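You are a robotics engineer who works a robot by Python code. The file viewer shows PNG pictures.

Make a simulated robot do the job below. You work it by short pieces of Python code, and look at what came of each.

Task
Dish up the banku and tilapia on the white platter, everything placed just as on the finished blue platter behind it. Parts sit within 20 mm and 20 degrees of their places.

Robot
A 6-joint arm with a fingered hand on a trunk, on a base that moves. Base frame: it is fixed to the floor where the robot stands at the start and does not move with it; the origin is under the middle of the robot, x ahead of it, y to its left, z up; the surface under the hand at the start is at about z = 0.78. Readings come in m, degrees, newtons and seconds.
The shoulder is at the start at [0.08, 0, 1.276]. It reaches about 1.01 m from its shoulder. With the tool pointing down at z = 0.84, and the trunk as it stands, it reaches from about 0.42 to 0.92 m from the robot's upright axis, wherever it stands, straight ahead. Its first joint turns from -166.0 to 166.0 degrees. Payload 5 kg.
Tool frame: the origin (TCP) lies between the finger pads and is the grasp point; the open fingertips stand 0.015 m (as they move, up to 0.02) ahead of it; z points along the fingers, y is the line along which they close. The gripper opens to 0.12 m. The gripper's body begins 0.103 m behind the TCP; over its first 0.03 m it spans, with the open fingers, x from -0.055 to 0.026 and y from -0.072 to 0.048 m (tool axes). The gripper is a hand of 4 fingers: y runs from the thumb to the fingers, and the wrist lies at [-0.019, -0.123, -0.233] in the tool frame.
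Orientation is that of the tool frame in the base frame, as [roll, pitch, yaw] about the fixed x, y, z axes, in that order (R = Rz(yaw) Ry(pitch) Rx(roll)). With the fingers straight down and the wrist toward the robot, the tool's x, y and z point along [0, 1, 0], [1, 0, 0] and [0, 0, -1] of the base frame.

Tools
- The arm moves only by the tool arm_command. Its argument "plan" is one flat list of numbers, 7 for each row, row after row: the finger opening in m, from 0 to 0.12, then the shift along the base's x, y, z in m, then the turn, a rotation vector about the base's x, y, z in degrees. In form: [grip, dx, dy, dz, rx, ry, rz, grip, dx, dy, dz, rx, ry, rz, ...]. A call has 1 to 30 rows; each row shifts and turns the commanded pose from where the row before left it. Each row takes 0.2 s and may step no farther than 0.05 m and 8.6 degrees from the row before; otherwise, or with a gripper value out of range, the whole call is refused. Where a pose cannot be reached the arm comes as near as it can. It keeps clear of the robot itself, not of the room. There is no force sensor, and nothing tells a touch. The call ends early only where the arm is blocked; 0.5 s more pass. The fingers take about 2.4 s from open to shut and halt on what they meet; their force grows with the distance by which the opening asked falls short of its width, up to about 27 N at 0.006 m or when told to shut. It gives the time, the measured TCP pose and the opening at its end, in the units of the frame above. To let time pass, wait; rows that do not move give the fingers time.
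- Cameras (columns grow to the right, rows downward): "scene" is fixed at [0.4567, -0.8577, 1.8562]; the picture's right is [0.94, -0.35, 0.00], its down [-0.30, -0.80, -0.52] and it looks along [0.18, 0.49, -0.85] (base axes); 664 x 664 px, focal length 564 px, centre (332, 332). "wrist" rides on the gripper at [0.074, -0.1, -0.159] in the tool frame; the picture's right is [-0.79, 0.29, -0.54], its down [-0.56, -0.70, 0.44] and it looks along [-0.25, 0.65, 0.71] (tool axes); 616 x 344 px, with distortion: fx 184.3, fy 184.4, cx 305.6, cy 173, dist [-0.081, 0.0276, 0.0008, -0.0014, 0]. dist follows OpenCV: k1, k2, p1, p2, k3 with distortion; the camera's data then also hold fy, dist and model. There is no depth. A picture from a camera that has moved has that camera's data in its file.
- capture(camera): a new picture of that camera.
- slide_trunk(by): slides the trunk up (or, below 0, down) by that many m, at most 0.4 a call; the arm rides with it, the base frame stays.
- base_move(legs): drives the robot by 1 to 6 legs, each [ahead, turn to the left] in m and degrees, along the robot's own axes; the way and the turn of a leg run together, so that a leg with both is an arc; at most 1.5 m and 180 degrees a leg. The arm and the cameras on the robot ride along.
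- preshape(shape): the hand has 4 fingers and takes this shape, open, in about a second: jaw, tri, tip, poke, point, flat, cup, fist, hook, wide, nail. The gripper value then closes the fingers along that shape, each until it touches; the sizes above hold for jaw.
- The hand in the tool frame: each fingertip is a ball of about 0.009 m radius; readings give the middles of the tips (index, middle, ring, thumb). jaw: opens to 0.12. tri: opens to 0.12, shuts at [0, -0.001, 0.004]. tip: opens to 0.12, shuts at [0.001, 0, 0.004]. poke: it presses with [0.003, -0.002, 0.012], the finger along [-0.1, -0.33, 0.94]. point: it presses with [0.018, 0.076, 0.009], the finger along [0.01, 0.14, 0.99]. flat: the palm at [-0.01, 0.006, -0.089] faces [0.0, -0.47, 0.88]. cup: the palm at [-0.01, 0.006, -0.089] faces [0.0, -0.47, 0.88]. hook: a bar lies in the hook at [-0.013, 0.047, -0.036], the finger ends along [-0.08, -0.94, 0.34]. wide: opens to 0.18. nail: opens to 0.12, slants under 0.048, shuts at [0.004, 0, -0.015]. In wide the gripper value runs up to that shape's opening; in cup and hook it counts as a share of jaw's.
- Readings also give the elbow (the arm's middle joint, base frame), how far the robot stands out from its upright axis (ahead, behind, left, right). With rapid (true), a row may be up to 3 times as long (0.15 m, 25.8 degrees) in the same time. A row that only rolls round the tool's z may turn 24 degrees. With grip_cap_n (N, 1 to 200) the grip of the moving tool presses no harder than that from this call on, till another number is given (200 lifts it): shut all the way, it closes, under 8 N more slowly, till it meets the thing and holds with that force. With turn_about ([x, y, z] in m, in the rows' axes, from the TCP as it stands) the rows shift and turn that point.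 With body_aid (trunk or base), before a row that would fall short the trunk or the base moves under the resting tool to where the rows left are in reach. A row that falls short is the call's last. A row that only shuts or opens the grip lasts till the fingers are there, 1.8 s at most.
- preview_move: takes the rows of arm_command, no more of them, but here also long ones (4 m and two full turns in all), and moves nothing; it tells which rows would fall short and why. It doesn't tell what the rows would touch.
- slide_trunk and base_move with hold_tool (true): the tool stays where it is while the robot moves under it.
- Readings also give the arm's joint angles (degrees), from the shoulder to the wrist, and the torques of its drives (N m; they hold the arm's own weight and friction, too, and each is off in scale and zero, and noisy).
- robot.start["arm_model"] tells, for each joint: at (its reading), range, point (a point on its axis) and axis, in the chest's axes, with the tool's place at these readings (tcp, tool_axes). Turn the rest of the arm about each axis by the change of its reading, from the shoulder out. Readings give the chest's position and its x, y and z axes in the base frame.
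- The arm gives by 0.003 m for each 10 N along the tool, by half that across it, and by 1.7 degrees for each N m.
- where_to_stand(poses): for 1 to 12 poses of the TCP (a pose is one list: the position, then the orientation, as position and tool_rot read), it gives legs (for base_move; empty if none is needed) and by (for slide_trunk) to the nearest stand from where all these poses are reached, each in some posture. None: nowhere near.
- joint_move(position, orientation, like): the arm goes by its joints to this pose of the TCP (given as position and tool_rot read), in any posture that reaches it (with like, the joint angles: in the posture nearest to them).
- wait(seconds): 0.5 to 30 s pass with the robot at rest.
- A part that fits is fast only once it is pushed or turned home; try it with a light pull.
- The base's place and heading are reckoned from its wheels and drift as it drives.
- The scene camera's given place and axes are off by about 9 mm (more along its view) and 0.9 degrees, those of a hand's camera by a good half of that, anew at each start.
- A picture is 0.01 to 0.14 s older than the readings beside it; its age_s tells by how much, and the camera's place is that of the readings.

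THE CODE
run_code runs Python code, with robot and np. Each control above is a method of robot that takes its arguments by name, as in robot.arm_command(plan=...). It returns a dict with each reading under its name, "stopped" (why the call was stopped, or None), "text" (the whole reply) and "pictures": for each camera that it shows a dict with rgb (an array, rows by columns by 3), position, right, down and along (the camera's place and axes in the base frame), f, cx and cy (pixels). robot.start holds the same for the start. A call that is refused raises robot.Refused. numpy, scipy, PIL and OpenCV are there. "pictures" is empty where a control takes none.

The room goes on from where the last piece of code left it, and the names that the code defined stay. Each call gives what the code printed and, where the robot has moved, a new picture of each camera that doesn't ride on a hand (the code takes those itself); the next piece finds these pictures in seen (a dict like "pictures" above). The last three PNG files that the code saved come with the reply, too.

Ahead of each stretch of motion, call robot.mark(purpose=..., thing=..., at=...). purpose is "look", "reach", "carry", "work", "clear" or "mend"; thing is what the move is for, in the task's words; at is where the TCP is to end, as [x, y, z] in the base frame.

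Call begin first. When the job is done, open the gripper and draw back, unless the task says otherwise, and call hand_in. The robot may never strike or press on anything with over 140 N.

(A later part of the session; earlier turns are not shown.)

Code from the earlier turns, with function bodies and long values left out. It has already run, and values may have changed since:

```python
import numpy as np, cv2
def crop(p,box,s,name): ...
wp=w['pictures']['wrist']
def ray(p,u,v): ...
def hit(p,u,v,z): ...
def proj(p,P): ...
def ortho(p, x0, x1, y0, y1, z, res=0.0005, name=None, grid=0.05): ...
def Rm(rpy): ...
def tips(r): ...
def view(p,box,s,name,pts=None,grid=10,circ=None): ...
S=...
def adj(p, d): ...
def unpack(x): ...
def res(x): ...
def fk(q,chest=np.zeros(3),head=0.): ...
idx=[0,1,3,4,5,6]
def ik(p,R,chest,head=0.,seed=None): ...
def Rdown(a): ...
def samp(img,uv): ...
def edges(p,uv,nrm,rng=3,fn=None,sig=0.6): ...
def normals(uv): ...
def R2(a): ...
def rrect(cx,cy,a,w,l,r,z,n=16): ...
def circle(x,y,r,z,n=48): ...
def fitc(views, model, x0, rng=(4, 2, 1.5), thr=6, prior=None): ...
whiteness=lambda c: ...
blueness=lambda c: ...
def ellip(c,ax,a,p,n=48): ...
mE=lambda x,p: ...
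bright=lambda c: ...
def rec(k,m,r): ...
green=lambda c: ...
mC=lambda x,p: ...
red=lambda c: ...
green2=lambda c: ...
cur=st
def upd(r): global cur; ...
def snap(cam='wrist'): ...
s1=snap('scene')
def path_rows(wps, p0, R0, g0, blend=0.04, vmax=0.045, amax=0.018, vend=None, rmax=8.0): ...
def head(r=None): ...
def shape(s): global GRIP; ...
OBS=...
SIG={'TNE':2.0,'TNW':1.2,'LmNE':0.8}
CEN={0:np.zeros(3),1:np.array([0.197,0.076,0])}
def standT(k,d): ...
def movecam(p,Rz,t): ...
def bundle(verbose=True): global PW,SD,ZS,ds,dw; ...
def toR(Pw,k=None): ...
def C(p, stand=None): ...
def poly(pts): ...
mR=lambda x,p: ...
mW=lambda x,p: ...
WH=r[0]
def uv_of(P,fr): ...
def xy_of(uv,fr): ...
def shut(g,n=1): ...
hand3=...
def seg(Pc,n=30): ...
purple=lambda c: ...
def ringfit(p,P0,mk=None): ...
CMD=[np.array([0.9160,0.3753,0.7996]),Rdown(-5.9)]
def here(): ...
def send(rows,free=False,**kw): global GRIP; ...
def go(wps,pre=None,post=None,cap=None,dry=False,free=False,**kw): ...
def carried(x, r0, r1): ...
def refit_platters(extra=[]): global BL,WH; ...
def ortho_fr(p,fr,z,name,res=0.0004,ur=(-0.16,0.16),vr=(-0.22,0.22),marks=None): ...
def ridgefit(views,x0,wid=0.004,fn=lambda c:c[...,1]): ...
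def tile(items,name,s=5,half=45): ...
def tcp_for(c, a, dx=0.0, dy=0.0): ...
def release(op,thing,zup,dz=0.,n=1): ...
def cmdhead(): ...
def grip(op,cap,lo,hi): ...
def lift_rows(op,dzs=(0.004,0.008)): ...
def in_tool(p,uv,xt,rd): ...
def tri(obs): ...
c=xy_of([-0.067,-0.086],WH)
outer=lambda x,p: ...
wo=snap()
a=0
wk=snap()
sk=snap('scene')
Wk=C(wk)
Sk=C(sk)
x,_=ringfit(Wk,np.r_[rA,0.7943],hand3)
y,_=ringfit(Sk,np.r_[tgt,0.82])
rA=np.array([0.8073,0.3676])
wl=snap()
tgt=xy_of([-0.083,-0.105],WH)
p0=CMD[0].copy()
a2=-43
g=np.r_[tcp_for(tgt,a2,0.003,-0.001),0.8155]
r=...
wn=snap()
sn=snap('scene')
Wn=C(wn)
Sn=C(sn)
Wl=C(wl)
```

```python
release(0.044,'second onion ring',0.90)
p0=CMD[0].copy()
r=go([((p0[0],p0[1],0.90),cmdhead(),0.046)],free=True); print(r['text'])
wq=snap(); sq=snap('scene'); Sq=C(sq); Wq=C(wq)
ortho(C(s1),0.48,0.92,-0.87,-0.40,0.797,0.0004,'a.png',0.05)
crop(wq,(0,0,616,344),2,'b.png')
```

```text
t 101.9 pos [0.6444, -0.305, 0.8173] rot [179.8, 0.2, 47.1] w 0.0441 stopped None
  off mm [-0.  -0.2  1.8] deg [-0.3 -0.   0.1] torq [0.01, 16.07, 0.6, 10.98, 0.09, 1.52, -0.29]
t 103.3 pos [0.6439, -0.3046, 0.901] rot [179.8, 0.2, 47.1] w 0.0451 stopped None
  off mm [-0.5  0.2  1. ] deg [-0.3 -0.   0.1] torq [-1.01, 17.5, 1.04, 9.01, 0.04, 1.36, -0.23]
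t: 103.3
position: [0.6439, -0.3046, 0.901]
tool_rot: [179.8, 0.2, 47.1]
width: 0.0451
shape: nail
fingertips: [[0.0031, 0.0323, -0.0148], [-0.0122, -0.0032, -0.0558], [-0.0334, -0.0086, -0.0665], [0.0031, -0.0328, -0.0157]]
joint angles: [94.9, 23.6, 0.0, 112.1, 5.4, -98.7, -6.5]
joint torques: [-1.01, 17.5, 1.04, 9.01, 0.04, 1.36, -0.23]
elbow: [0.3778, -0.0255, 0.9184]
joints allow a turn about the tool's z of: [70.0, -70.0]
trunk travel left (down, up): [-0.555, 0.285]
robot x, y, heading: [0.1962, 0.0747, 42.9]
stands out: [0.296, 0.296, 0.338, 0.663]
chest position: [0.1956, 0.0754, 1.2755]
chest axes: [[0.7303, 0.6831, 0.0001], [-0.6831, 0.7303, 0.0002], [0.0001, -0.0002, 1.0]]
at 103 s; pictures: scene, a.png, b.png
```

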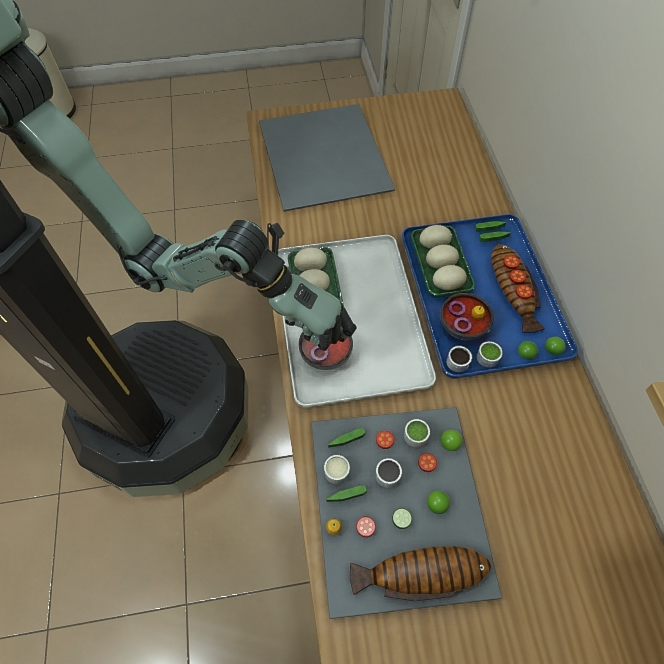

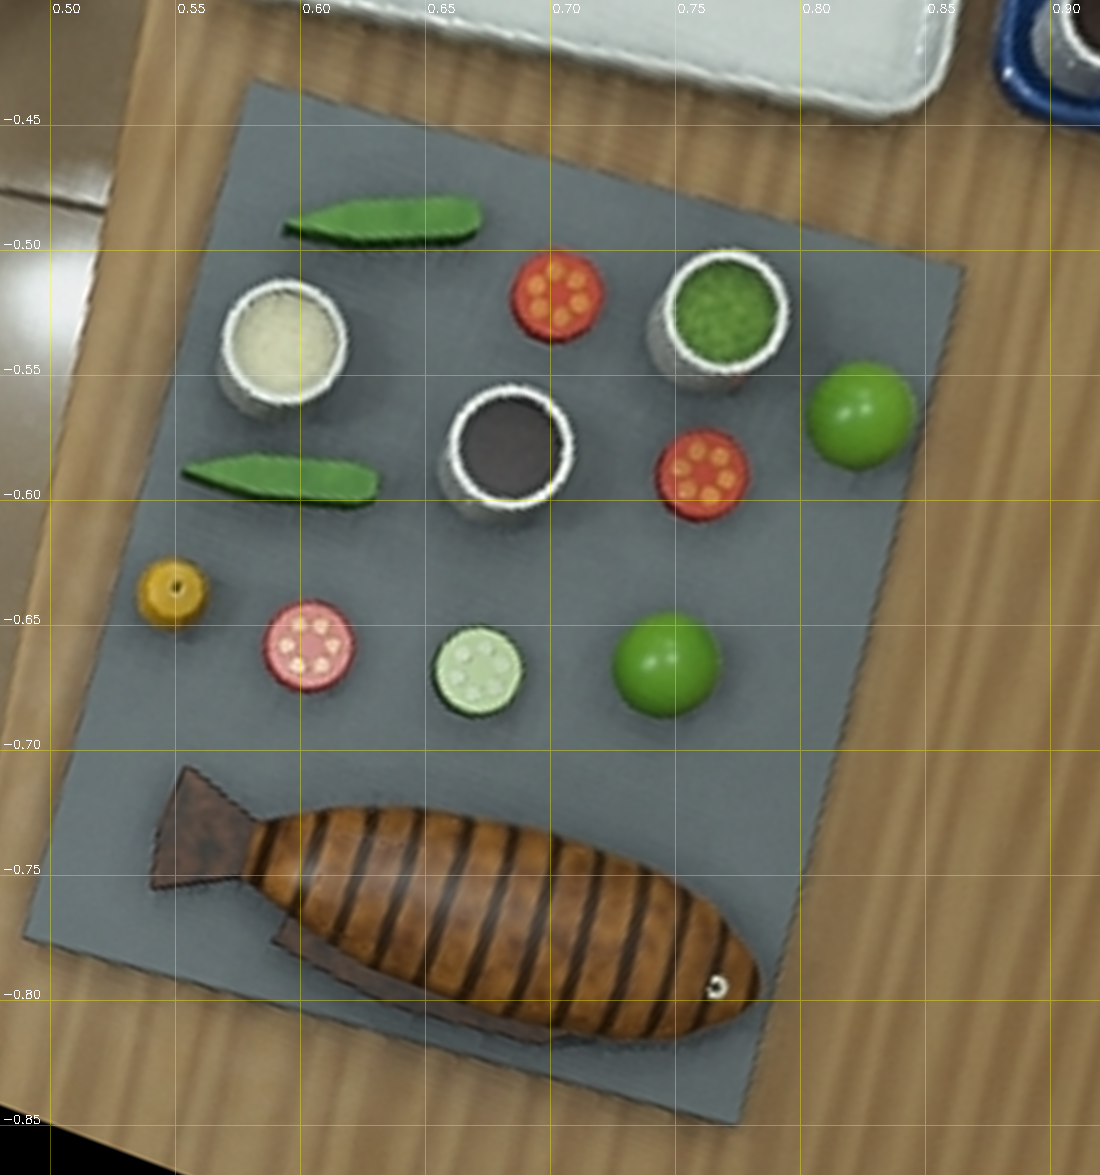

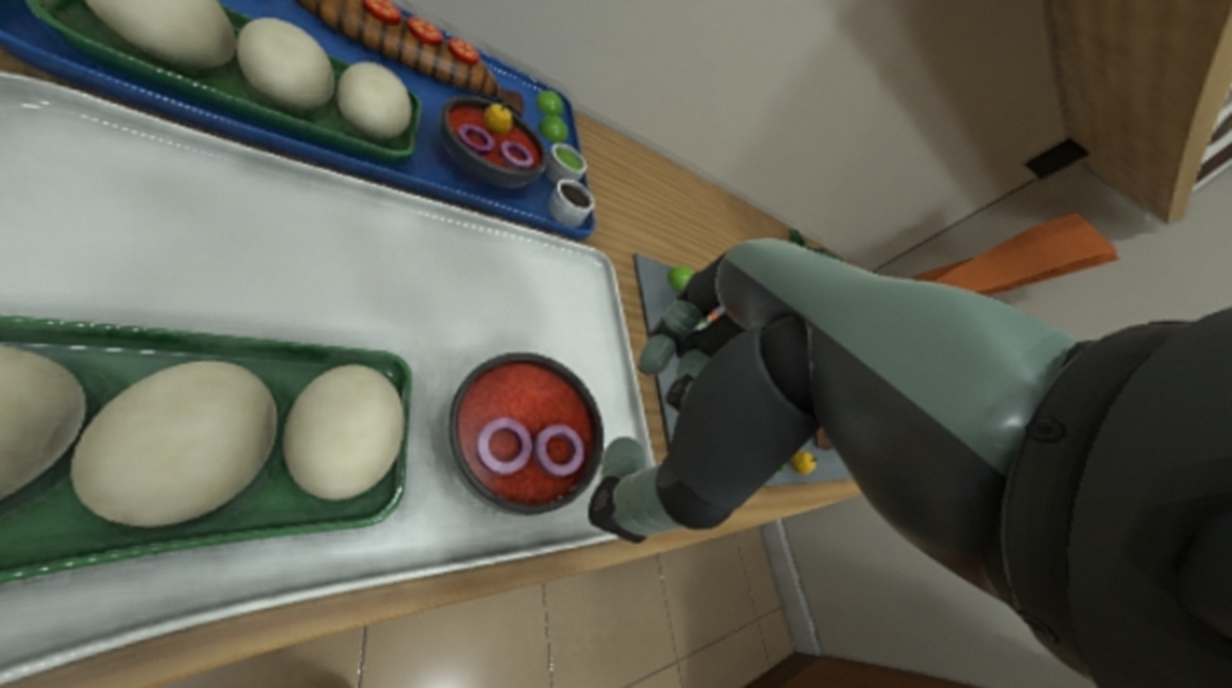

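```python
print('shelf',tri([(Sq,(647,385)),(Wq,(585,110))]),tri([(Sq,(647,385)),(C(wp,0),(541,141))]))
poses=[((0.685,-0.77),-105),(xy_of([0.076,0.012],WH),-11.3),((0.642,-0.489),-87),(xy_of([0.07,0.177],WH),79),((0.612,-0.592),-105),(xy_of([0.06,0.139],WH),79),((0.549,-0.638),-45),(xy_of([-0.11,-0.173],WH),-40),((0.824,-0.568),-40)]
def fast_ik(p,a,sh,h):
    # analytic wrist-centre test: returns margins (reach m, wrist bend deg, elbow bend deg)
    R=Rdown(a); Wc=np.array(p)+R@np.array([-0.0193,-0.123,-0.233]); ax=R@np.array([0,0.6018,0.7986])
    d=Wc-np.array([sh[0],sh[1],h]); r=np.hypot(d[0],d[1]); D=np.hypot(r,d[2]); L1,L2=0.4089,0.3419
    if D>=L1+L2: return L1+L2-D,0,0
    al=np.arccos(np.clip((L1**2+D**2-L2**2)/(2*L1*D),-1,1)); th=np.arctan2(d[2],r)-al
    e=np.array([d[0]/r*np.cos(th),d[1]/r*np.cos(th),np.sin(th)])*L1; f=(d-e)/L2
    return L1+L2-D,115-np.degrees(np.arccos(f@ax))-0.0,147-np.degrees(np.arccos(np.clip(f@e/L1,-1,1)))
print(fast_ik(cur['position'],cmdhead(),(0.1956+0.08*0.7303,0.0754+0.08*0.6831),1.2755),cur['joint angles'])
nrm=np.array([np.cos(np.radians(-11.3)),np.sin(np.radians(-11.3))]); tan=np.array([-nrm[1],nrm[0]])
edge=nrm@toR([0.62,-0.031,0.78])[:2]; print('edge',edge,'base now',edge-nrm@[0.196,0.075])
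best=[]
for dn in (0.34,0.37,0.40,0.43):
  bb_=None
  for t in np.arange(-0.45,0.0,0.02):
    sh=nrm*(edge-dn)+tan*t
    for h in np.arange(1.28,1.52,0.02):
        m=np.array([fast_ik((*p,z),a,sh,h) for p,a in poses for z in(0.78,0.87)])
        sc_=min(m[:,0].min()/0.003,m[:,1].min(),m[:,2].min())
        if bb_ is None or sc_>bb_[0]: bb_=(round(sc_,1),dn,round(t,2),round(h,2),sh.round(3),m.min(0).round(3))
  print(bb_)
```

```text
shelf [ 0.7624 -0.7479  1.2367] [ 0.9717 -0.6752  1.2425]
(np.float64(0.26563277407574865), np.float64(22.549720266781478), np.float64(46.967841751066686)) [94.9, 23.6, 0.0, 112.1, 5.4, -98.7, -6.5]
edge 0.6128051314850212 base now 0.43530061922807395
(np.float64(13.7), 0.34, np.float64(-0.19), np.float64(1.34), array([ 0.23, -0.24]), array([ 0.05 , 13.661, 24.063]))
(np.float64(11.3), 0.37, np.float64(-0.19), np.float64(1.32), array([ 0.201, -0.234]), array([ 0.034, 12.102, 26.078]))
(np.float64(7.8), 0.4, np.float64(-0.19), np.float64(1.28), array([ 0.171, -0.228]), array([ 0.023,  8.737, 26.903]))
(np.float64(-1.2), 0.43, np.float64(-0.19), np.float64(1.28), array([ 0.142, -0.222]), array([-0.004,  0.   ,  0.   ]))
at 103 s; pictures: none, as the robot has not moved
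```

```python
print(hit(Sq,647,385,1.24))
def drive(x,y,h,legs):
    pts=[(x,y,h)]
    for d,t in legs:
        for i in range(40):
            hm=np.radians(h+t/80); x+=d/40*np.cos(hm); y+=d/40*np.sin(hm); h+=t/40; pts.append((x,y,h))
    return np.array(pts)
for legs in ([[-0.12,58],[-0.16,0],[-0.10,-62]],[[-0.10,52],[-0.20,0],[-0.08,-58]],[[-0.08,50],[-0.24,0],[-0.06,-60]]):
    Pp=drive(0.1958,0.075,42.9,legs); e=Pp[-1]; cl=edge-Pp[:,:2]@nrm
    sh=e[:2]+0.08*np.array([np.cos(np.radians(e[2])),np.sin(np.radians(e[2]))])
    print(legs,e.round(3),'min dist',cl.min().round(3),'end',cl[-1].round(3),'shoulder',sh.round(3),(edge-sh@nrm).round(3),(sh@tan).round(3))
for h in (1.335,1.365):
  print(h)
  for p,a in poses:
    out=[]
    for z in(0.78,0.87):
        rad=np.degrees(np.arctan2(p[1]-sh[1],p[0]-sh[0])); rel=a-rad
        q,er=ik(np.array([*p,z]),Rdown(a),np.array([e[0],e[1],h]),e[2],seed=[e[2]-rad,20,0,90,0.5*rel,-90,-rel]); out.append((q[idx].round().astype(int).tolist(),round(float(er),1)))
    print(np.round(p,2),a,out)
```

```text
[ 0.9276 -0.7091  1.24  ]
[[-0.12, 58], [-0.16, 0], [-0.1, -62]] [ 0.158 -0.281 38.9  ] min dist 0.382 end 0.403 shoulder [ 0.22  -0.231] 0.352 -0.183
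[[-0.1, 52], [-0.2, 0], [-0.08, -58]] [ 0.147 -0.284 36.9  ] min dist 0.393 end 0.413 shoulder [ 0.211 -0.236] 0.36 -0.19
[[-0.08, 50], [-0.24, 0], [-0.06, -60]] [ 0.153 -0.287 32.9  ] min dist 0.389 end 0.407 shoulder [ 0.22  -0.244] 0.349 -0.196
1.335
[ 0.68 -0.77] -105 [([73, 39, 53, -34, -77, 68], 0.0), ([73, 39, 67, -33, -89, 60], 0.0)]
[ 0.82 -0.22] -11.3 [([29, 15, 91, -9, -71, 15], 0.0), ([29, 19, 102, -9, -85, 13], 0.0)]
[ 0.64 -0.49] -87 [([50, 6, 104, -34, -94, 62], 0.0), ([50, 11, 114, -36, -106, 54], 0.0)]
[ 0.85 -0.06] 79 [([27, 40, 51, 36, -81, -76], 0.0), ([27, 40, 65, 35, -93, -67], 0.0)]
[ 0.61 -0.59] -105 [([62, 13, 95, -36, -96, 68], 0.0), ([62, 17, 105, -38, -107, 60], 0.0)]
[ 0.83 -0.09] 79 [([30, 36, 59, 36, -85, -76], 0.0), ([30, 37, 71, 36, -97, -68], 0.0)]
[ 0.55 -0.64] -45 [([87, 3, 107, 6, -74, -9], 0.0), ([87, 8, 117, 6, -89, -8], 0.0)]
[ 0.61 -0.36] -40 [([44, -12, 123, -17, -78, 27], 0.0), ([44, -7, 134, -17, -94, 23], 0.0)]
[ 0.82 -0.57] -40 [([60, 27, 73, -8, -64, 14], 0.0), ([60, 30, 84, -8, -78, 12], 0.0)]
1.365
[ 0.68 -0.77] -105 [([73, 39, 46, -35, -72, 72], 0.0), ([73, 39, 63, -33, -85, 63], 0.0)]
[ 0.82 -0.22] -11.3 [([29, 15, 87, -10, -66, 16], 0.0), ([29, 17, 99, -9, -80, 14], 0.0)]
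[ 0.64 -0.49] -87 [([50, 5, 99, -34, -90, 65], 0.0), ([50, 9, 111, -35, -102, 57], 0.0)]
[ 0.85 -0.06] 79 [([27, 41, 44, 36, -76, -79], 0.0), ([27, 40, 61, 35, -89, -70], 0.0)]
[ 0.61 -0.59] -105 [([62, 12, 91, -36, -92, 71], 0.0), ([62, 15, 102, -37, -104, 63], 0.0)]
[ 0.83 -0.09] 79 [([30, 36, 53, 36, -81, -80], 0.0), ([30, 36, 68, 36, -93, -71], 0.0)]
[ 0.55 -0.64] -45 [([87, 2, 103, 6, -69, -10], 0.0), ([87, 6, 114, 6, -84, -8], 0.0)]
[ 0.61 -0.36] -40 [([44, -13, 118, -18, -73, 29], 0.0), ([44, -9, 131, -17, -88, 24], 0.0)]
[ 0.82 -0.57] -40 [([60, 27, 68, -9, -59, 14], 0.0), ([60, 28, 81, -8, -73, 12], 0.0)]
at 103 s; pictures: none, as the robot has not moved
```

```python
legs=[[-0.10,48],[-0.20,0],[-0.08,-56]]
Pp=drive(0.1958,0.075,42.9,legs); print(Pp[-1],(edge-Pp[:,:2]@nrm).min(),edge-Pp[-1,:2]@nrm)
robot.mark(purpose='reach',thing='tilapia',at=[0.685,-0.77,0.805])
r=upd(robot.slide_trunk(by=0.065))
r=upd(robot.base_move(legs=legs)); print(r['text'])
CMD[0]=np.array(r['position']); CMD[1]=Rdown(head(r))
wr=snap(); sr=snap('scene')
crop(wr,(0,0,616,344),2,'a.png')
```

```text
[ 0.1258 -0.2827 34.9   ] 0.41124237661953555 0.43401518365777003
t 104.7 pos [0.6436, -0.3058, 0.9645] rot [179.9, 0.2, 47.1] w 0.0451 stopped None
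t 111.7 pos [0.5129, -0.7233, 0.9651] rot [179.8, -0.1, 38.3] w 0.0451 stopped None
t: 111.7
position: [0.5129, -0.7233, 0.9651]
tool_rot: [179.8, -0.1, 38.3]
width: 0.0451
shape: nail
fingertips: [[0.0031, 0.0323, -0.0148], [-0.0122, -0.0032, -0.0558], [-0.0334, -0.0086, -0.0665], [0.0031, -0.0328, -0.0157]]
joint angles: [94.9, 23.6, 0.0, 111.9, 5.3, -98.7, -6.2]
joint torques: [-0.09, 17.44, 0.44, 9.87, 0.03, 1.33, -0.05]
elbow: [0.2912, -0.4079, 0.9831]
trunk travel left (down, up): [-0.62, 0.22]
robot x, y, heading: [0.1243, -0.2809, 34.6]
stands out: [0.296, 0.296, 0.338, 0.663]
chest position: [0.1255, -0.2803, 1.3408]
chest axes: [[0.8242, 0.5663, 0.0004], [-0.5663, 0.8242, 0.0003], [-0.0001, -0.0005, 1.0]]
at 112 s; pictures: scene, a.png
```

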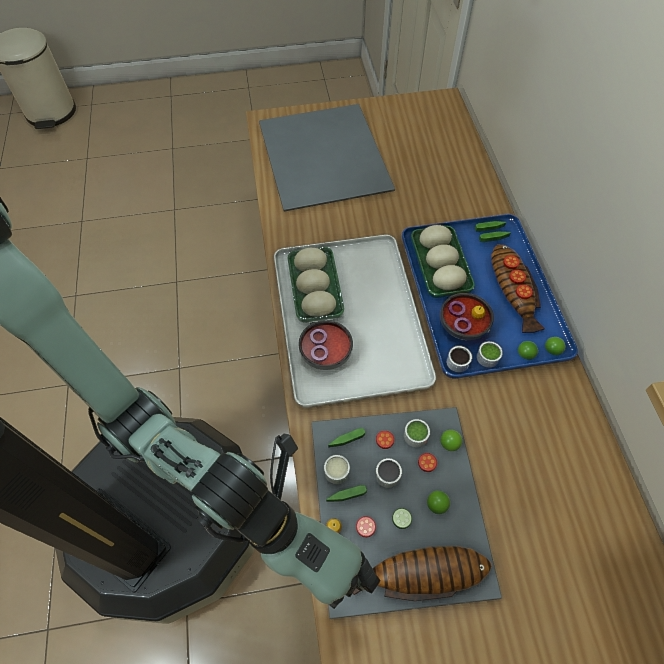

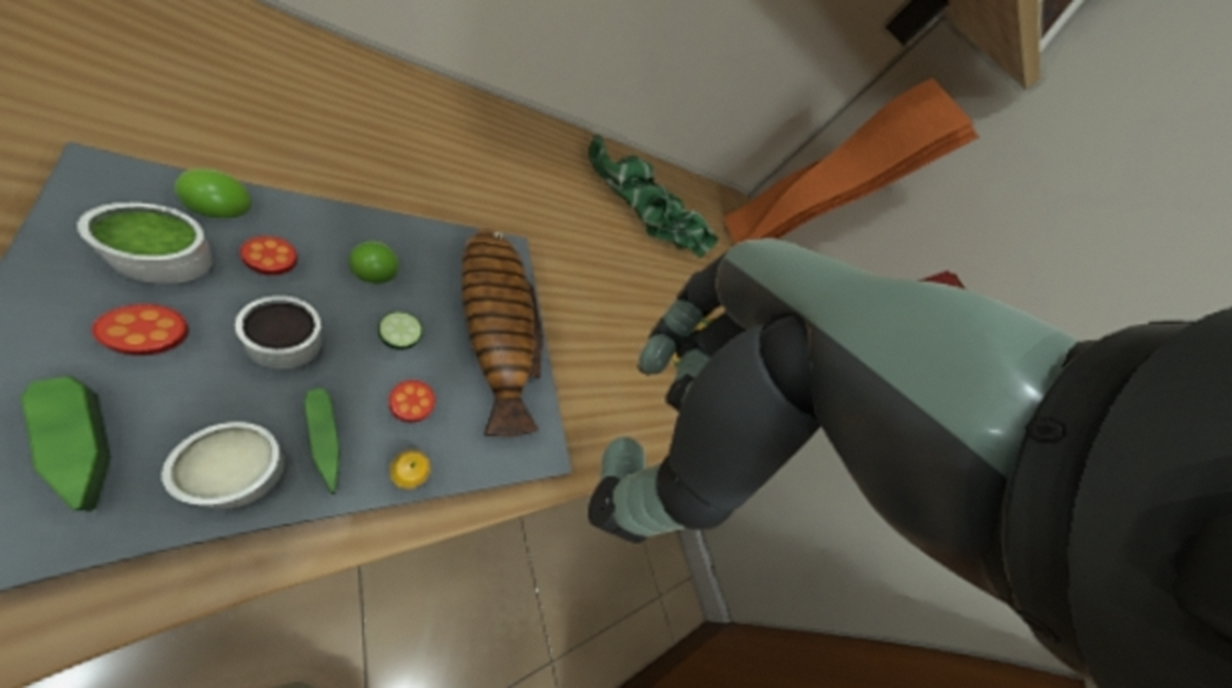

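```python
CEN[2]=np.array([0.125,-0.28,0])
OBS.append((wr,2,{'RmNE':(34.3,70.8),'RmSE':(263.3,118.8),'RmSW':(285.3,235.8),'tC':(206.3,199.8),'cuc':(200.3,164.3),'tB':(134.3,126.8),'cb':(139.3,161.3)}))
SIG.update({'RmNE':0.8,'RmSE':0.8,'RmSW':0.8})
bundle(); STAND=2
def cfit(p,P0,rad,fn,mk=None,rng=(3,2,1.5)):
    m=lambda x,q:proj(q,circle(x[0],x[1],x[2],P0[2]))
    r=fitc([(p,fn,mk)],m,[P0[0],P0[1],rad],rng=rng,thr=4); return r[0], proj(p,[r[0][0],r[0][1],P0[2]])
Wr=C(wr); Sr=C(s1); cs=[];cs2=[]
topred=lambda c:c[...,0]; lum=lambda c:c.mean(-1)
for k,rad,fn in (('tA',.018,topred),('tB',.018,topred),('tC',.018,topred),('cuc',.017,lum),('cb',.025,lum),('cc',.025,lum),('cg',.025,lum)):
    P0=toR(PW[k]) if k in PW else hit(Sr,*S[k],ZS['cup'])
    xw,uw=cfit(Wr,P0,rad,fn); xs,us=cfit(Sr,P0,rad,fn); print(k,P0,xw,xs,uw,us,S[k])
    cs.append(proj(Wr,circle(xw[0],xw[1],xw[2],P0[2]))); cs2.append(proj(Sr,circle(xs[0],xs[1],xs[2],P0[2])))
view(Wr,(0,60,300,300),4.2,'a.png',circ=cs)
view(Sr,(305,400,510,625),4.6,'b.png',circ=cs2,grid=0)
```

```text
ds [-0.1586  0.4548  0.9574 -0.0022 -0.0005 -0.0015] [0.1278 0.1467 0.161  0.0028 0.0026 0.0033]
dw [ 0.064  -0.4228 -0.038  -0.0067  0.0025 -0.0086] [0.1446 0.134  0.1016 0.0011 0.001  0.0011]
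stand {0: array([0., 0., 0.]), 1: array([ 0.0016,  0.0008, -0.78  ]), 2: array([-0.0065,  0.0028, -0.7189])} {0: array([0., 0., 0.]), 1: array([0.0015, 0.0022, 0.1441]), 2: array([0.0024, 0.0032, 0.2652])}
{'Mb': (0.8096, 0.0015), 'Mcb': (0.8144, 0.0023), 'Meye': (0.8052, 0.0019), 'Mpep': (0.8274, 0.0024), 'Mr': (0.8198, 0.002), 'Mt': (0.8223, 0.0017), 'bk1': (0.8099, 0.0026), 'cup': (0.818, 0.0017), 'lB': (0.7931, 0.0023), 'mat': (0.7865, 0.0013), 'ringB': (0.7943, 0.0012), 'sl': (0.7948, 0.0016), 'tab': (0.7825, 0.0019)} 28.428635330683157
[('prior', [-0.3, 0.8, 1.6, -0.4, -0.1, -0.1, 0.2, -1.2, -0.1, -1.9, 0.7, -2.5]), ('z', [0.4, 1.4, 0.7])]
tA [ 0.707  -0.5185  0.7948] [ 0.7067 -0.519   0.0172] [ 0.7063 -0.5185  0.0166] [ 71.1563 163.1085] [384.5391 438.7206] (384.8, 438.5)
tB [ 0.7644 -0.5906  0.7948] [ 0.7651 -0.5905  0.017 ] [ 0.7642 -0.5906  0.0167] [134.2141 126.2463] [427.0327 461.6865] (427.4, 461.6)
tC [ 0.6069 -0.6593  0.7948] [ 0.6071 -0.6593  0.0169] [ 0.6066 -0.6592  0.0166] [205.9292 199.614 ] [365.4863 526.0016] (365.7, 525.9)
cuc [ 0.6746 -0.6695  0.7948] [ 0.6753 -0.6692  0.0167] [ 0.6745 -0.6691  0.0166] [199.945  164.0688] [401.6657 517.5435] (401.8, 517.7)
cb [ 0.6833 -0.5858  0.818 ] [ 0.6833 -0.586   0.0242] [ 0.6829 -0.5858  0.0244] [139.6259 161.5364] [388.4833 470.426 ] (388.7, 470.5)
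cc [ 0.594  -0.5448  0.818 ] [ 0.5944 -0.5449  0.0241] [ 0.5941 -0.5444  0.0243] [112.6299 230.0603] [336.3944 466.8587] (336.6, 467.2)
cg [ 0.7674 -0.5329  0.818 ] [ 0.7675 -0.5333  0.0243] [ 0.7671 -0.5326  0.0244] [ 73.6959 115.0469] [416.9874 430.2477] (417.2, 430.3)
at 112 s; pictures: a.png, b.png
```

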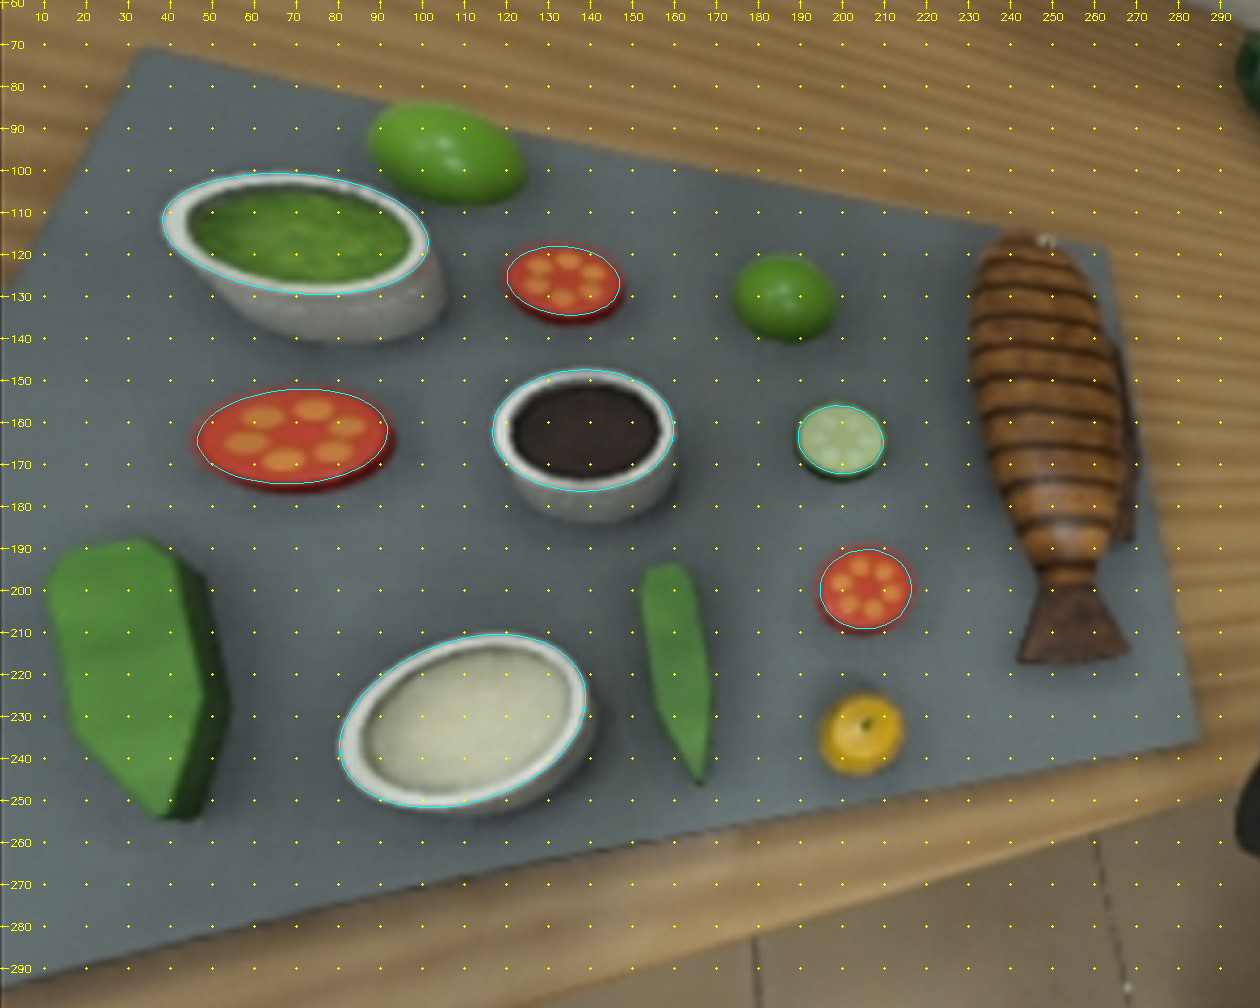

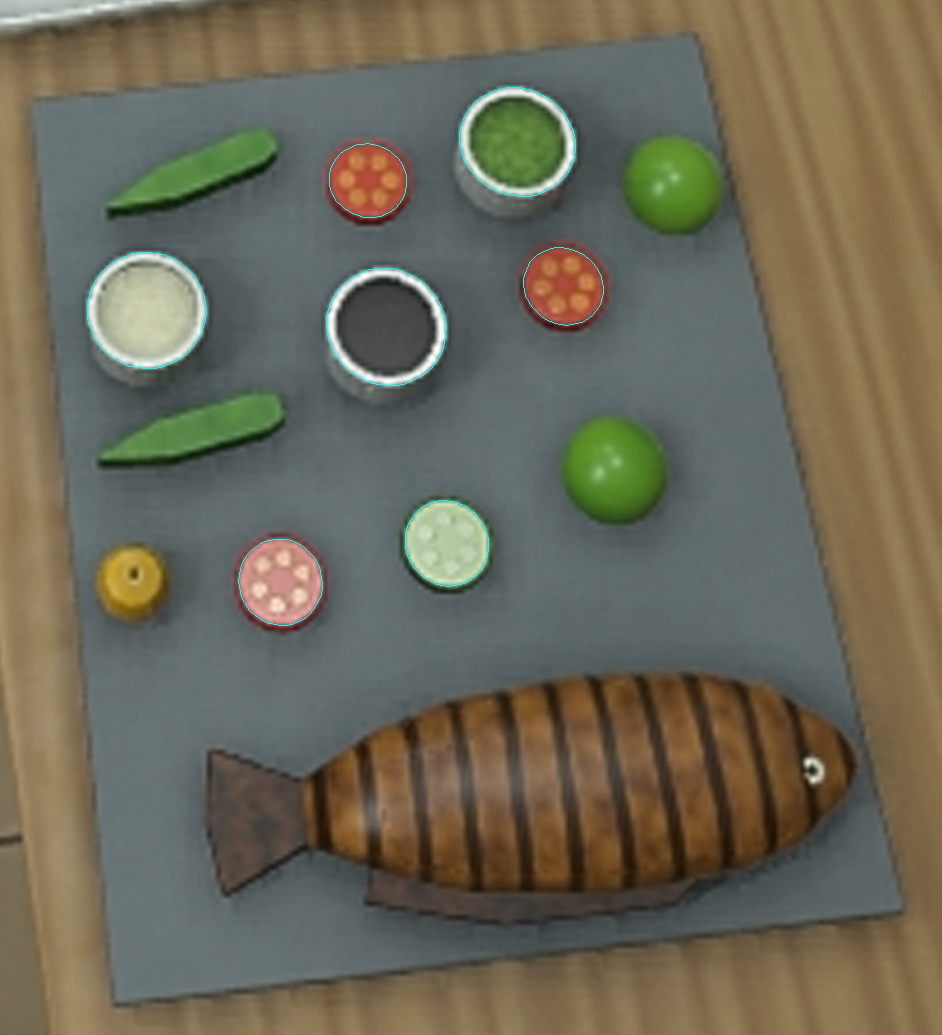

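```python
WH1=WH.copy(); refit_platters()
r=fitc([(C(sr),whiteness,None)],mW,[*WH[:5],0.7984],prior=[.1,.1,10,.1,.1,.0001]); print(r); WH=r[0]
print('okra tip bottom',hit(Wr,46.0,254.9,0.7865),[hit(Wr,37.7,253.7,z)[:2].round(4).tolist() for z in(0.796,0.798,0.80,0.802)])
print('okra side',hit(Wr,54.3,227.5,0.7865),[hit(Wr,47.8,224.5,z)[:2].round(4).tolist() for z in(0.796,0.798,0.80,0.802)])
print('okraB tip',tri([(Wr,(165.7,245.5)),(Sr,(326.0,499.3))]),'blunt',tri([(Wr,(157.5,194.3)),(Sr,(366.0,488.3))]))
print('stem',tri([(Wr,(206.0,231.8)),(Sr,(333.6,524.3))]),'eye',tri([(Wr,(248.7,116.5)),(Sr,S['eye'])]))
yellow=lambda c:c[...,0]+0.5*c[...,1]-1.5*c[...,2]
mS=lambda x,p:proj(p,ellip(np.array(x[:3]),[x[3],x[3],x[4]],0,p))
W0c=C(wp,0); Wq=C(wq,1)
c=hit(Sr,*S['pep'],0.798); r=fitc([(Sr,yellow,None),(Wr,yellow,None),(Wq,yellow,None)],mS,[*c,0.014,0.012]); print('pep',r); pep=r[0]
def dome(x,p):
    c=np.array([x[0],x[1],x[2]]); pts=[]
    for ph in np.radians(np.arange(0,90,6)): pts.append(circle(x[0],x[1],x[3]*np.cos(ph),x[2]+x[4]*np.sin(ph),72))
    uv=proj(p,np.vstack(pts)); m=uv.mean(0); out=[]
    for t in np.linspace(0,2*np.pi,48,endpoint=False):
        d=np.array([np.cos(t),np.sin(t)]); s_=(uv-m)@d; w=np.exp((s_-s_.max())*12); out.append((uv*w[:,None]).sum(0)/w.sum())
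    return np.array(out)
LM={}
for k in('lA','lB'):
    c=hit(Sr,*S[k],0.793); r=fitc([(Sr,green,None),(Wr,green,None)]+([(W0c,green,None)] if k=='lB' else []),dome,[c[0],c[1],0.7865,0.021,0.02],prior=[.02,.02,.003,.01,.01]); print(k,r); LM[k]=r[0]
tile([(p,[dome(LM[k],p)]) for k,p in(('lA',Wr),('lB',Wr),('lB',W0c))]+[(p,[mS(pep,p)]) for p in(Wr,Wq,Sr)],'a.png',9,24)
ortho(Wr,0.52,0.88,-0.85,-0.45,0.799,0.0004,'b.png',0.02)
view(Wq,(205,15,305,85),11,'c.png',grid=0)
```

```text
white (array([  0.7511,  -0.2166, -11.3861,   0.2997,   0.419 ,   0.798 ]), np.float64(0.20219957109267883), 154)
blue (array([  1.0648,  -0.2661, -11.3078,   0.3013,   0.4231,   0.798 ]), np.float64(0.19328164808047002), 90)
(array([  0.7513,  -0.2164, -11.3703,   0.2992,   0.4197,   0.7984]), np.float64(0.19754625691603583), 90)
okra tip bottom [ 0.5971 -0.492   0.7865] [[0.5985, -0.4907], [0.5979, -0.4912], [0.5974, -0.4918], [0.5968, -0.4924]]
okra side [ 0.6263 -0.4984  0.7865] [[0.6284, -0.4974], [0.6276, -0.498], [0.6269, -0.4985], [0.6261, -0.4991]]
okraB tip [ 0.5564 -0.5894  0.7998] blunt [ 0.6337 -0.5969  0.7998]
stem [ 0.5522 -0.6399  0.8158] eye [ 0.7656 -0.7967  0.8134]
pep (array([ 0.5519, -0.6396,  0.7999,  0.0135,  0.0119]), np.float64(0.21029056019100778), 144)
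lA (array([ 0.8286, -0.5665,  0.7892,  0.0206,  0.0228]), np.float64(0.21040059478269185), 101)
lB (array([ 0.7504, -0.6662,  0.7906,  0.0203,  0.0213]), np.float64(0.21963491694565854), 149)
at 112 s; pictures: a.png, b.png, c.png
```

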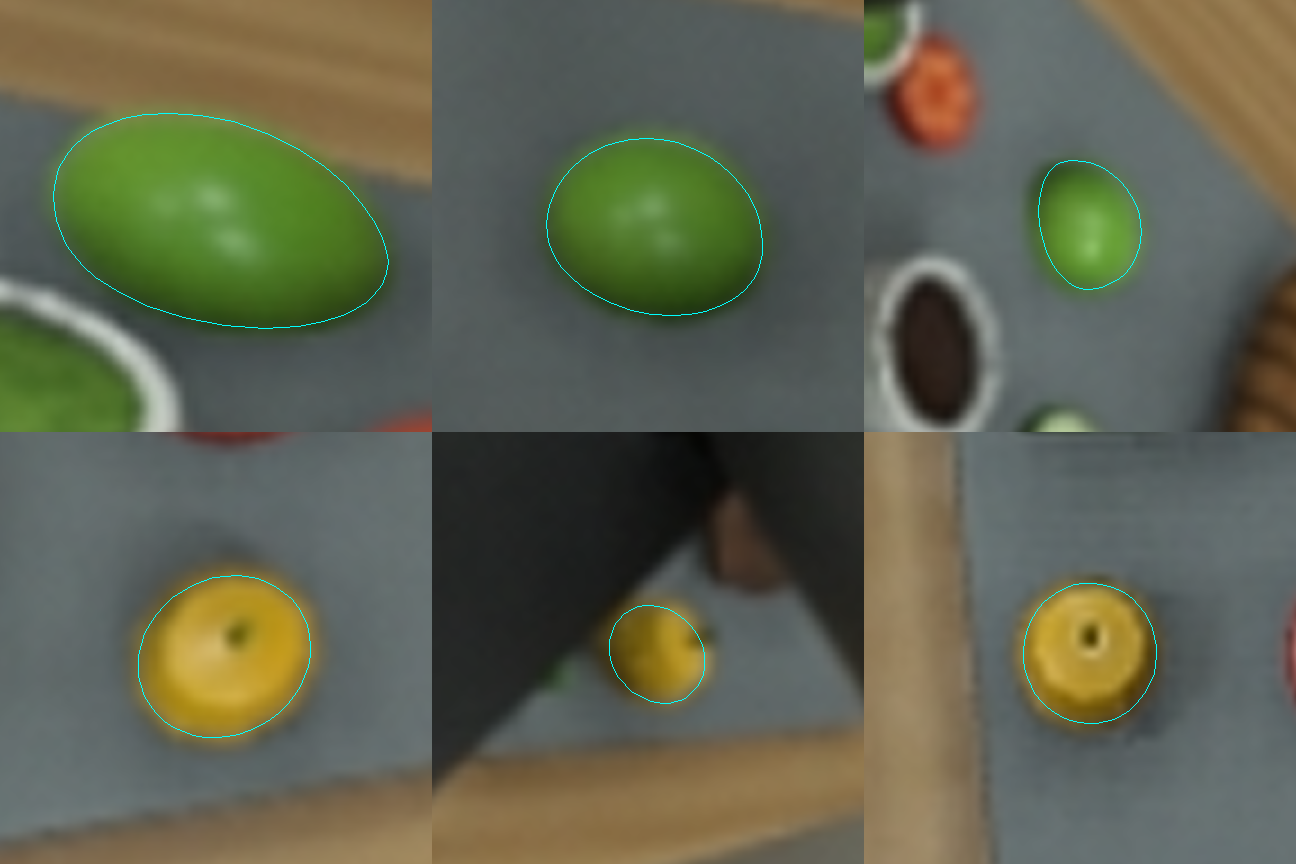

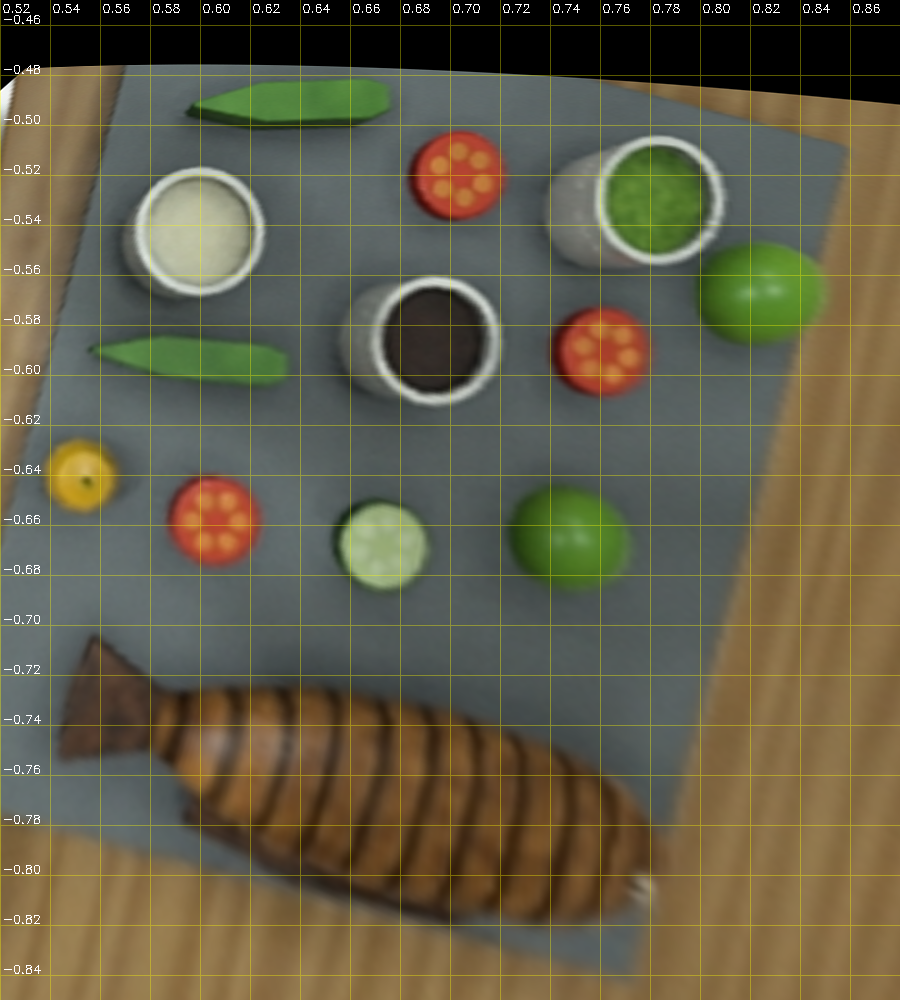

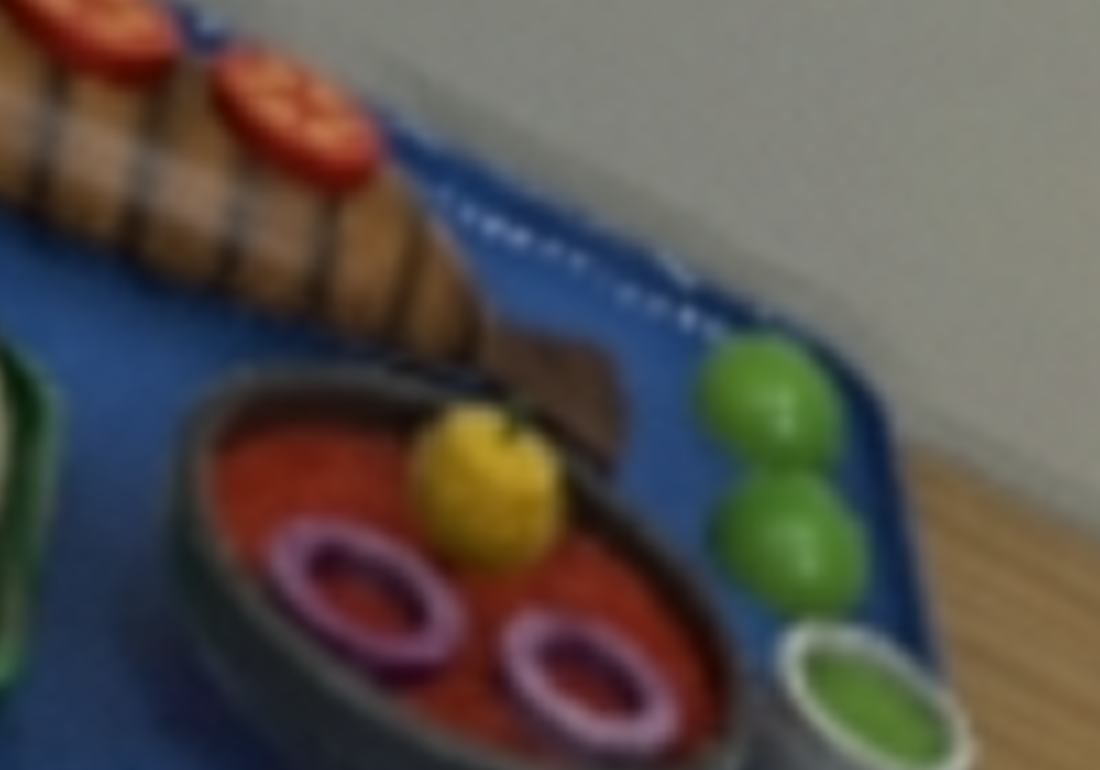

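```python
Sr2=C(sr)
for nm,g0 in(('ring1',(-0.079,-0.0624)),('ring2',(-0.083,-0.105))):
    y,_=ringfit(Sr2,np.r_[xy_of(g0,WH),0.82]); print(nm,uv_of(y[0],WH))
a=25; g=np.r_[tcp_for(pep,a,0,0.0012),0.807]
robot.mark(purpose='reach',thing='yellow pepper',at=g.tolist())
shape('tri')
r=go([((g[0],g[1],0.865),a,0.052),(g,a,0.048)],free=True,vend=0.006,blend=0.03); print(r['fingertips'],tips(r))
w_=snap(); s_=snap('scene'); W_=C(w_); S_=C(s_)
x=fitc([(W_,yellow,hand3)],mS,pep,prior=[.02,.02,.0002,.001,.001]); print(x)
view(W_,(200,120,400,320),5,'a.png',proj(W_,tips(cur)),circ=[mS(pep,W_)],grid=0)
view(S_,(260,430,420,590),6,'b.png',proj(S_,tips(cur)),grid=0)
```

```text
ring1 [-0.0794 -0.063 ]
ring2 [-0.0838 -0.1038]
t 112.6 pos [0.513, -0.7222, 0.9647] rot [179.9, 0.1, 38.4] w 0.1095 stopped None
[[0.0095, 0.0677, 0.0043], [-0.012, 0.0602, 0.0047], [-0.0334, -0.0086, -0.0665], [0.0016, -0.0682, 0.0018]]
t 116.3 pos [0.5504, -0.6403, 0.806] rot [179.7, 0.2, 115.2] w 0.0477 stopped None
  off mm [-0.4 -0.2 -1. ] deg [-0.1 -0.4  0.2] torq [-0.06, 17.26, 1.44, 10.51, 1.13, 0.28, -0.1]
[[0.0118, 0.0323, 0.0051], [-0.0106, 0.0336, 0.005], [-0.0334, -0.0086, -0.0665], [0.0004, -0.0343, 0.0027]] [[ 0.5746 -0.6159  0.801 ]
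 [ 0.5853 -0.6356  0.8012]
 [ 0.5564 -0.6741  0.8726]
 [ 0.5192 -0.6545  0.8031]]
(array([ 0.5501, -0.6375,  0.7999,  0.0139,  0.0136]), np.float64(0.11914466553330973), 25)
at 116 s; pictures: scene, a.png, b.png
```

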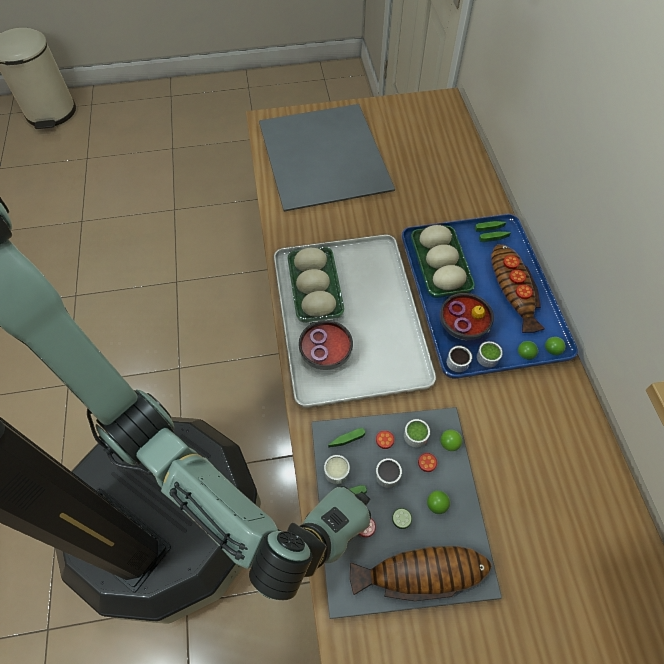

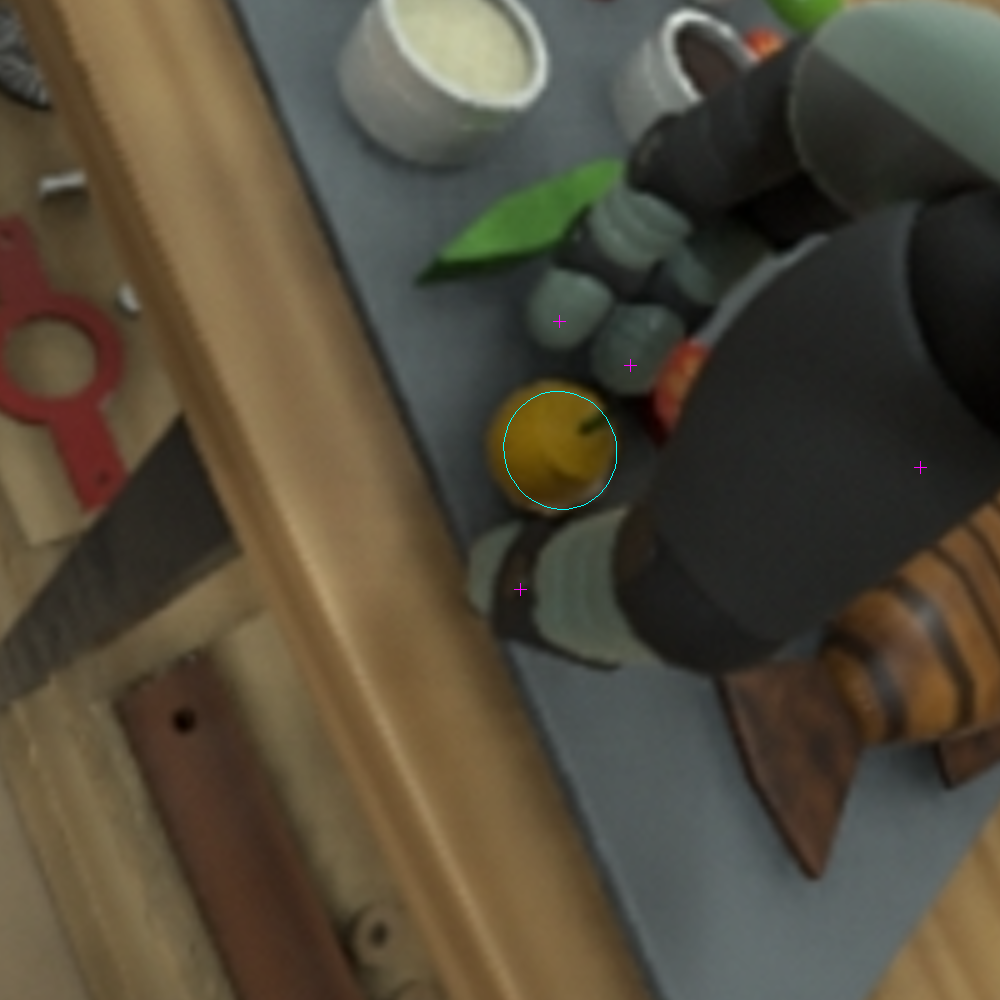

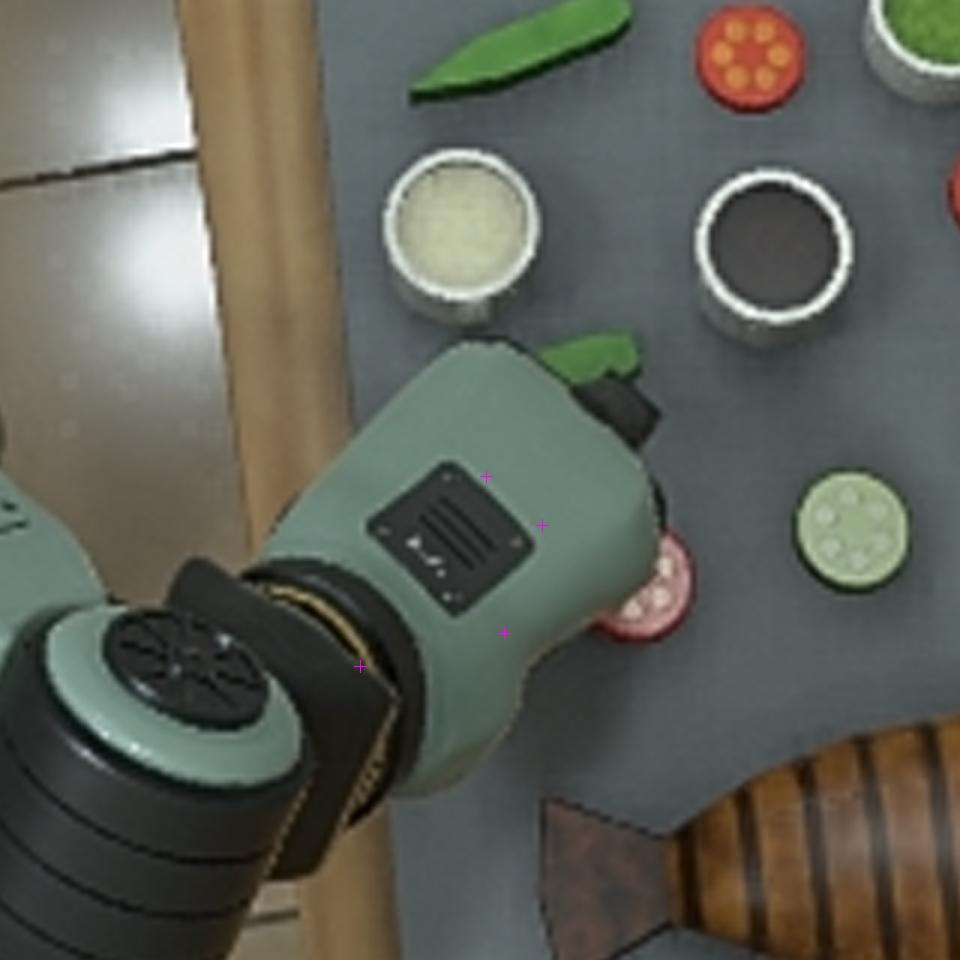

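```python
r=send([[0.042,-0.0008,0.0018,0,0,0,0],[0.012,0,0,0,0,0,0]],grip_cap_n=4); print(r['fingertips']); assert 0.019<r['width']<0.034
wl=snap(); Wl=C(wl)
tgt=xy_of([-0.045,-0.085],WH)
robot.mark(purpose='carry',thing='yellow pepper',at=[tgt[0],tgt[1],0.832])
r=send(lift_rows(0.012,(0.005,0.008,0.009,0.009))); print(r['fingertips'])
wm=snap(); Wm=C(wm)
x=fitc([(Wl,yellow,hand3)],mS,x[0],prior=[.02,.02,.0002,.001,.001]); print(x); pp=x[0]
p1=carried(np.r_[pp[:3],0],wl['rd'],cur); p1=np.r_[p1[:3],pp[3:]]
tile([(Wl,[mS(pp,Wl)]),(Wm,[mS(p1,Wm)])],'a.png',5,45)
```

```text
t 118.0 pos [0.5503, -0.6387, 0.8063] rot [179.7, 0.2, 115.2] w 0.0228 stopped None
  off mm [ 0.4 -0.4 -0.4] deg [-0.1 -0.4  0.2] torq [-0.1, 18.76, 0.31, 10.22, 1.25, 0.3, -0.17]
[[0.0121, 0.0174, 0.0047], [-0.0108, 0.0206, 0.0053], [-0.0337, -0.008, -0.0711], [0.0, -0.0222, 0.0028]]
t 119.2 pos [0.5509, -0.6378, 0.8376] rot [179.7, 0.3, 115.2] w 0.0221 stopped None
  off mm [ 1.   0.5 -0.1] deg [-0.1 -0.4  0.2] torq [-0.11, 19.12, 0.78, 9.31, 1.11, 0.31, -0.2]
[[0.0121, 0.0174, 0.0047], [-0.0108, 0.0206, 0.0053], [-0.0328, -0.0067, -0.0728], [0.0, -0.0222, 0.0028]]
(array([ 0.5502, -0.6363,  0.7999,  0.0139,  0.0117]), np.float64(0.1294347834818066), 25)
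at 119 s; pictures: scene, a.png
```

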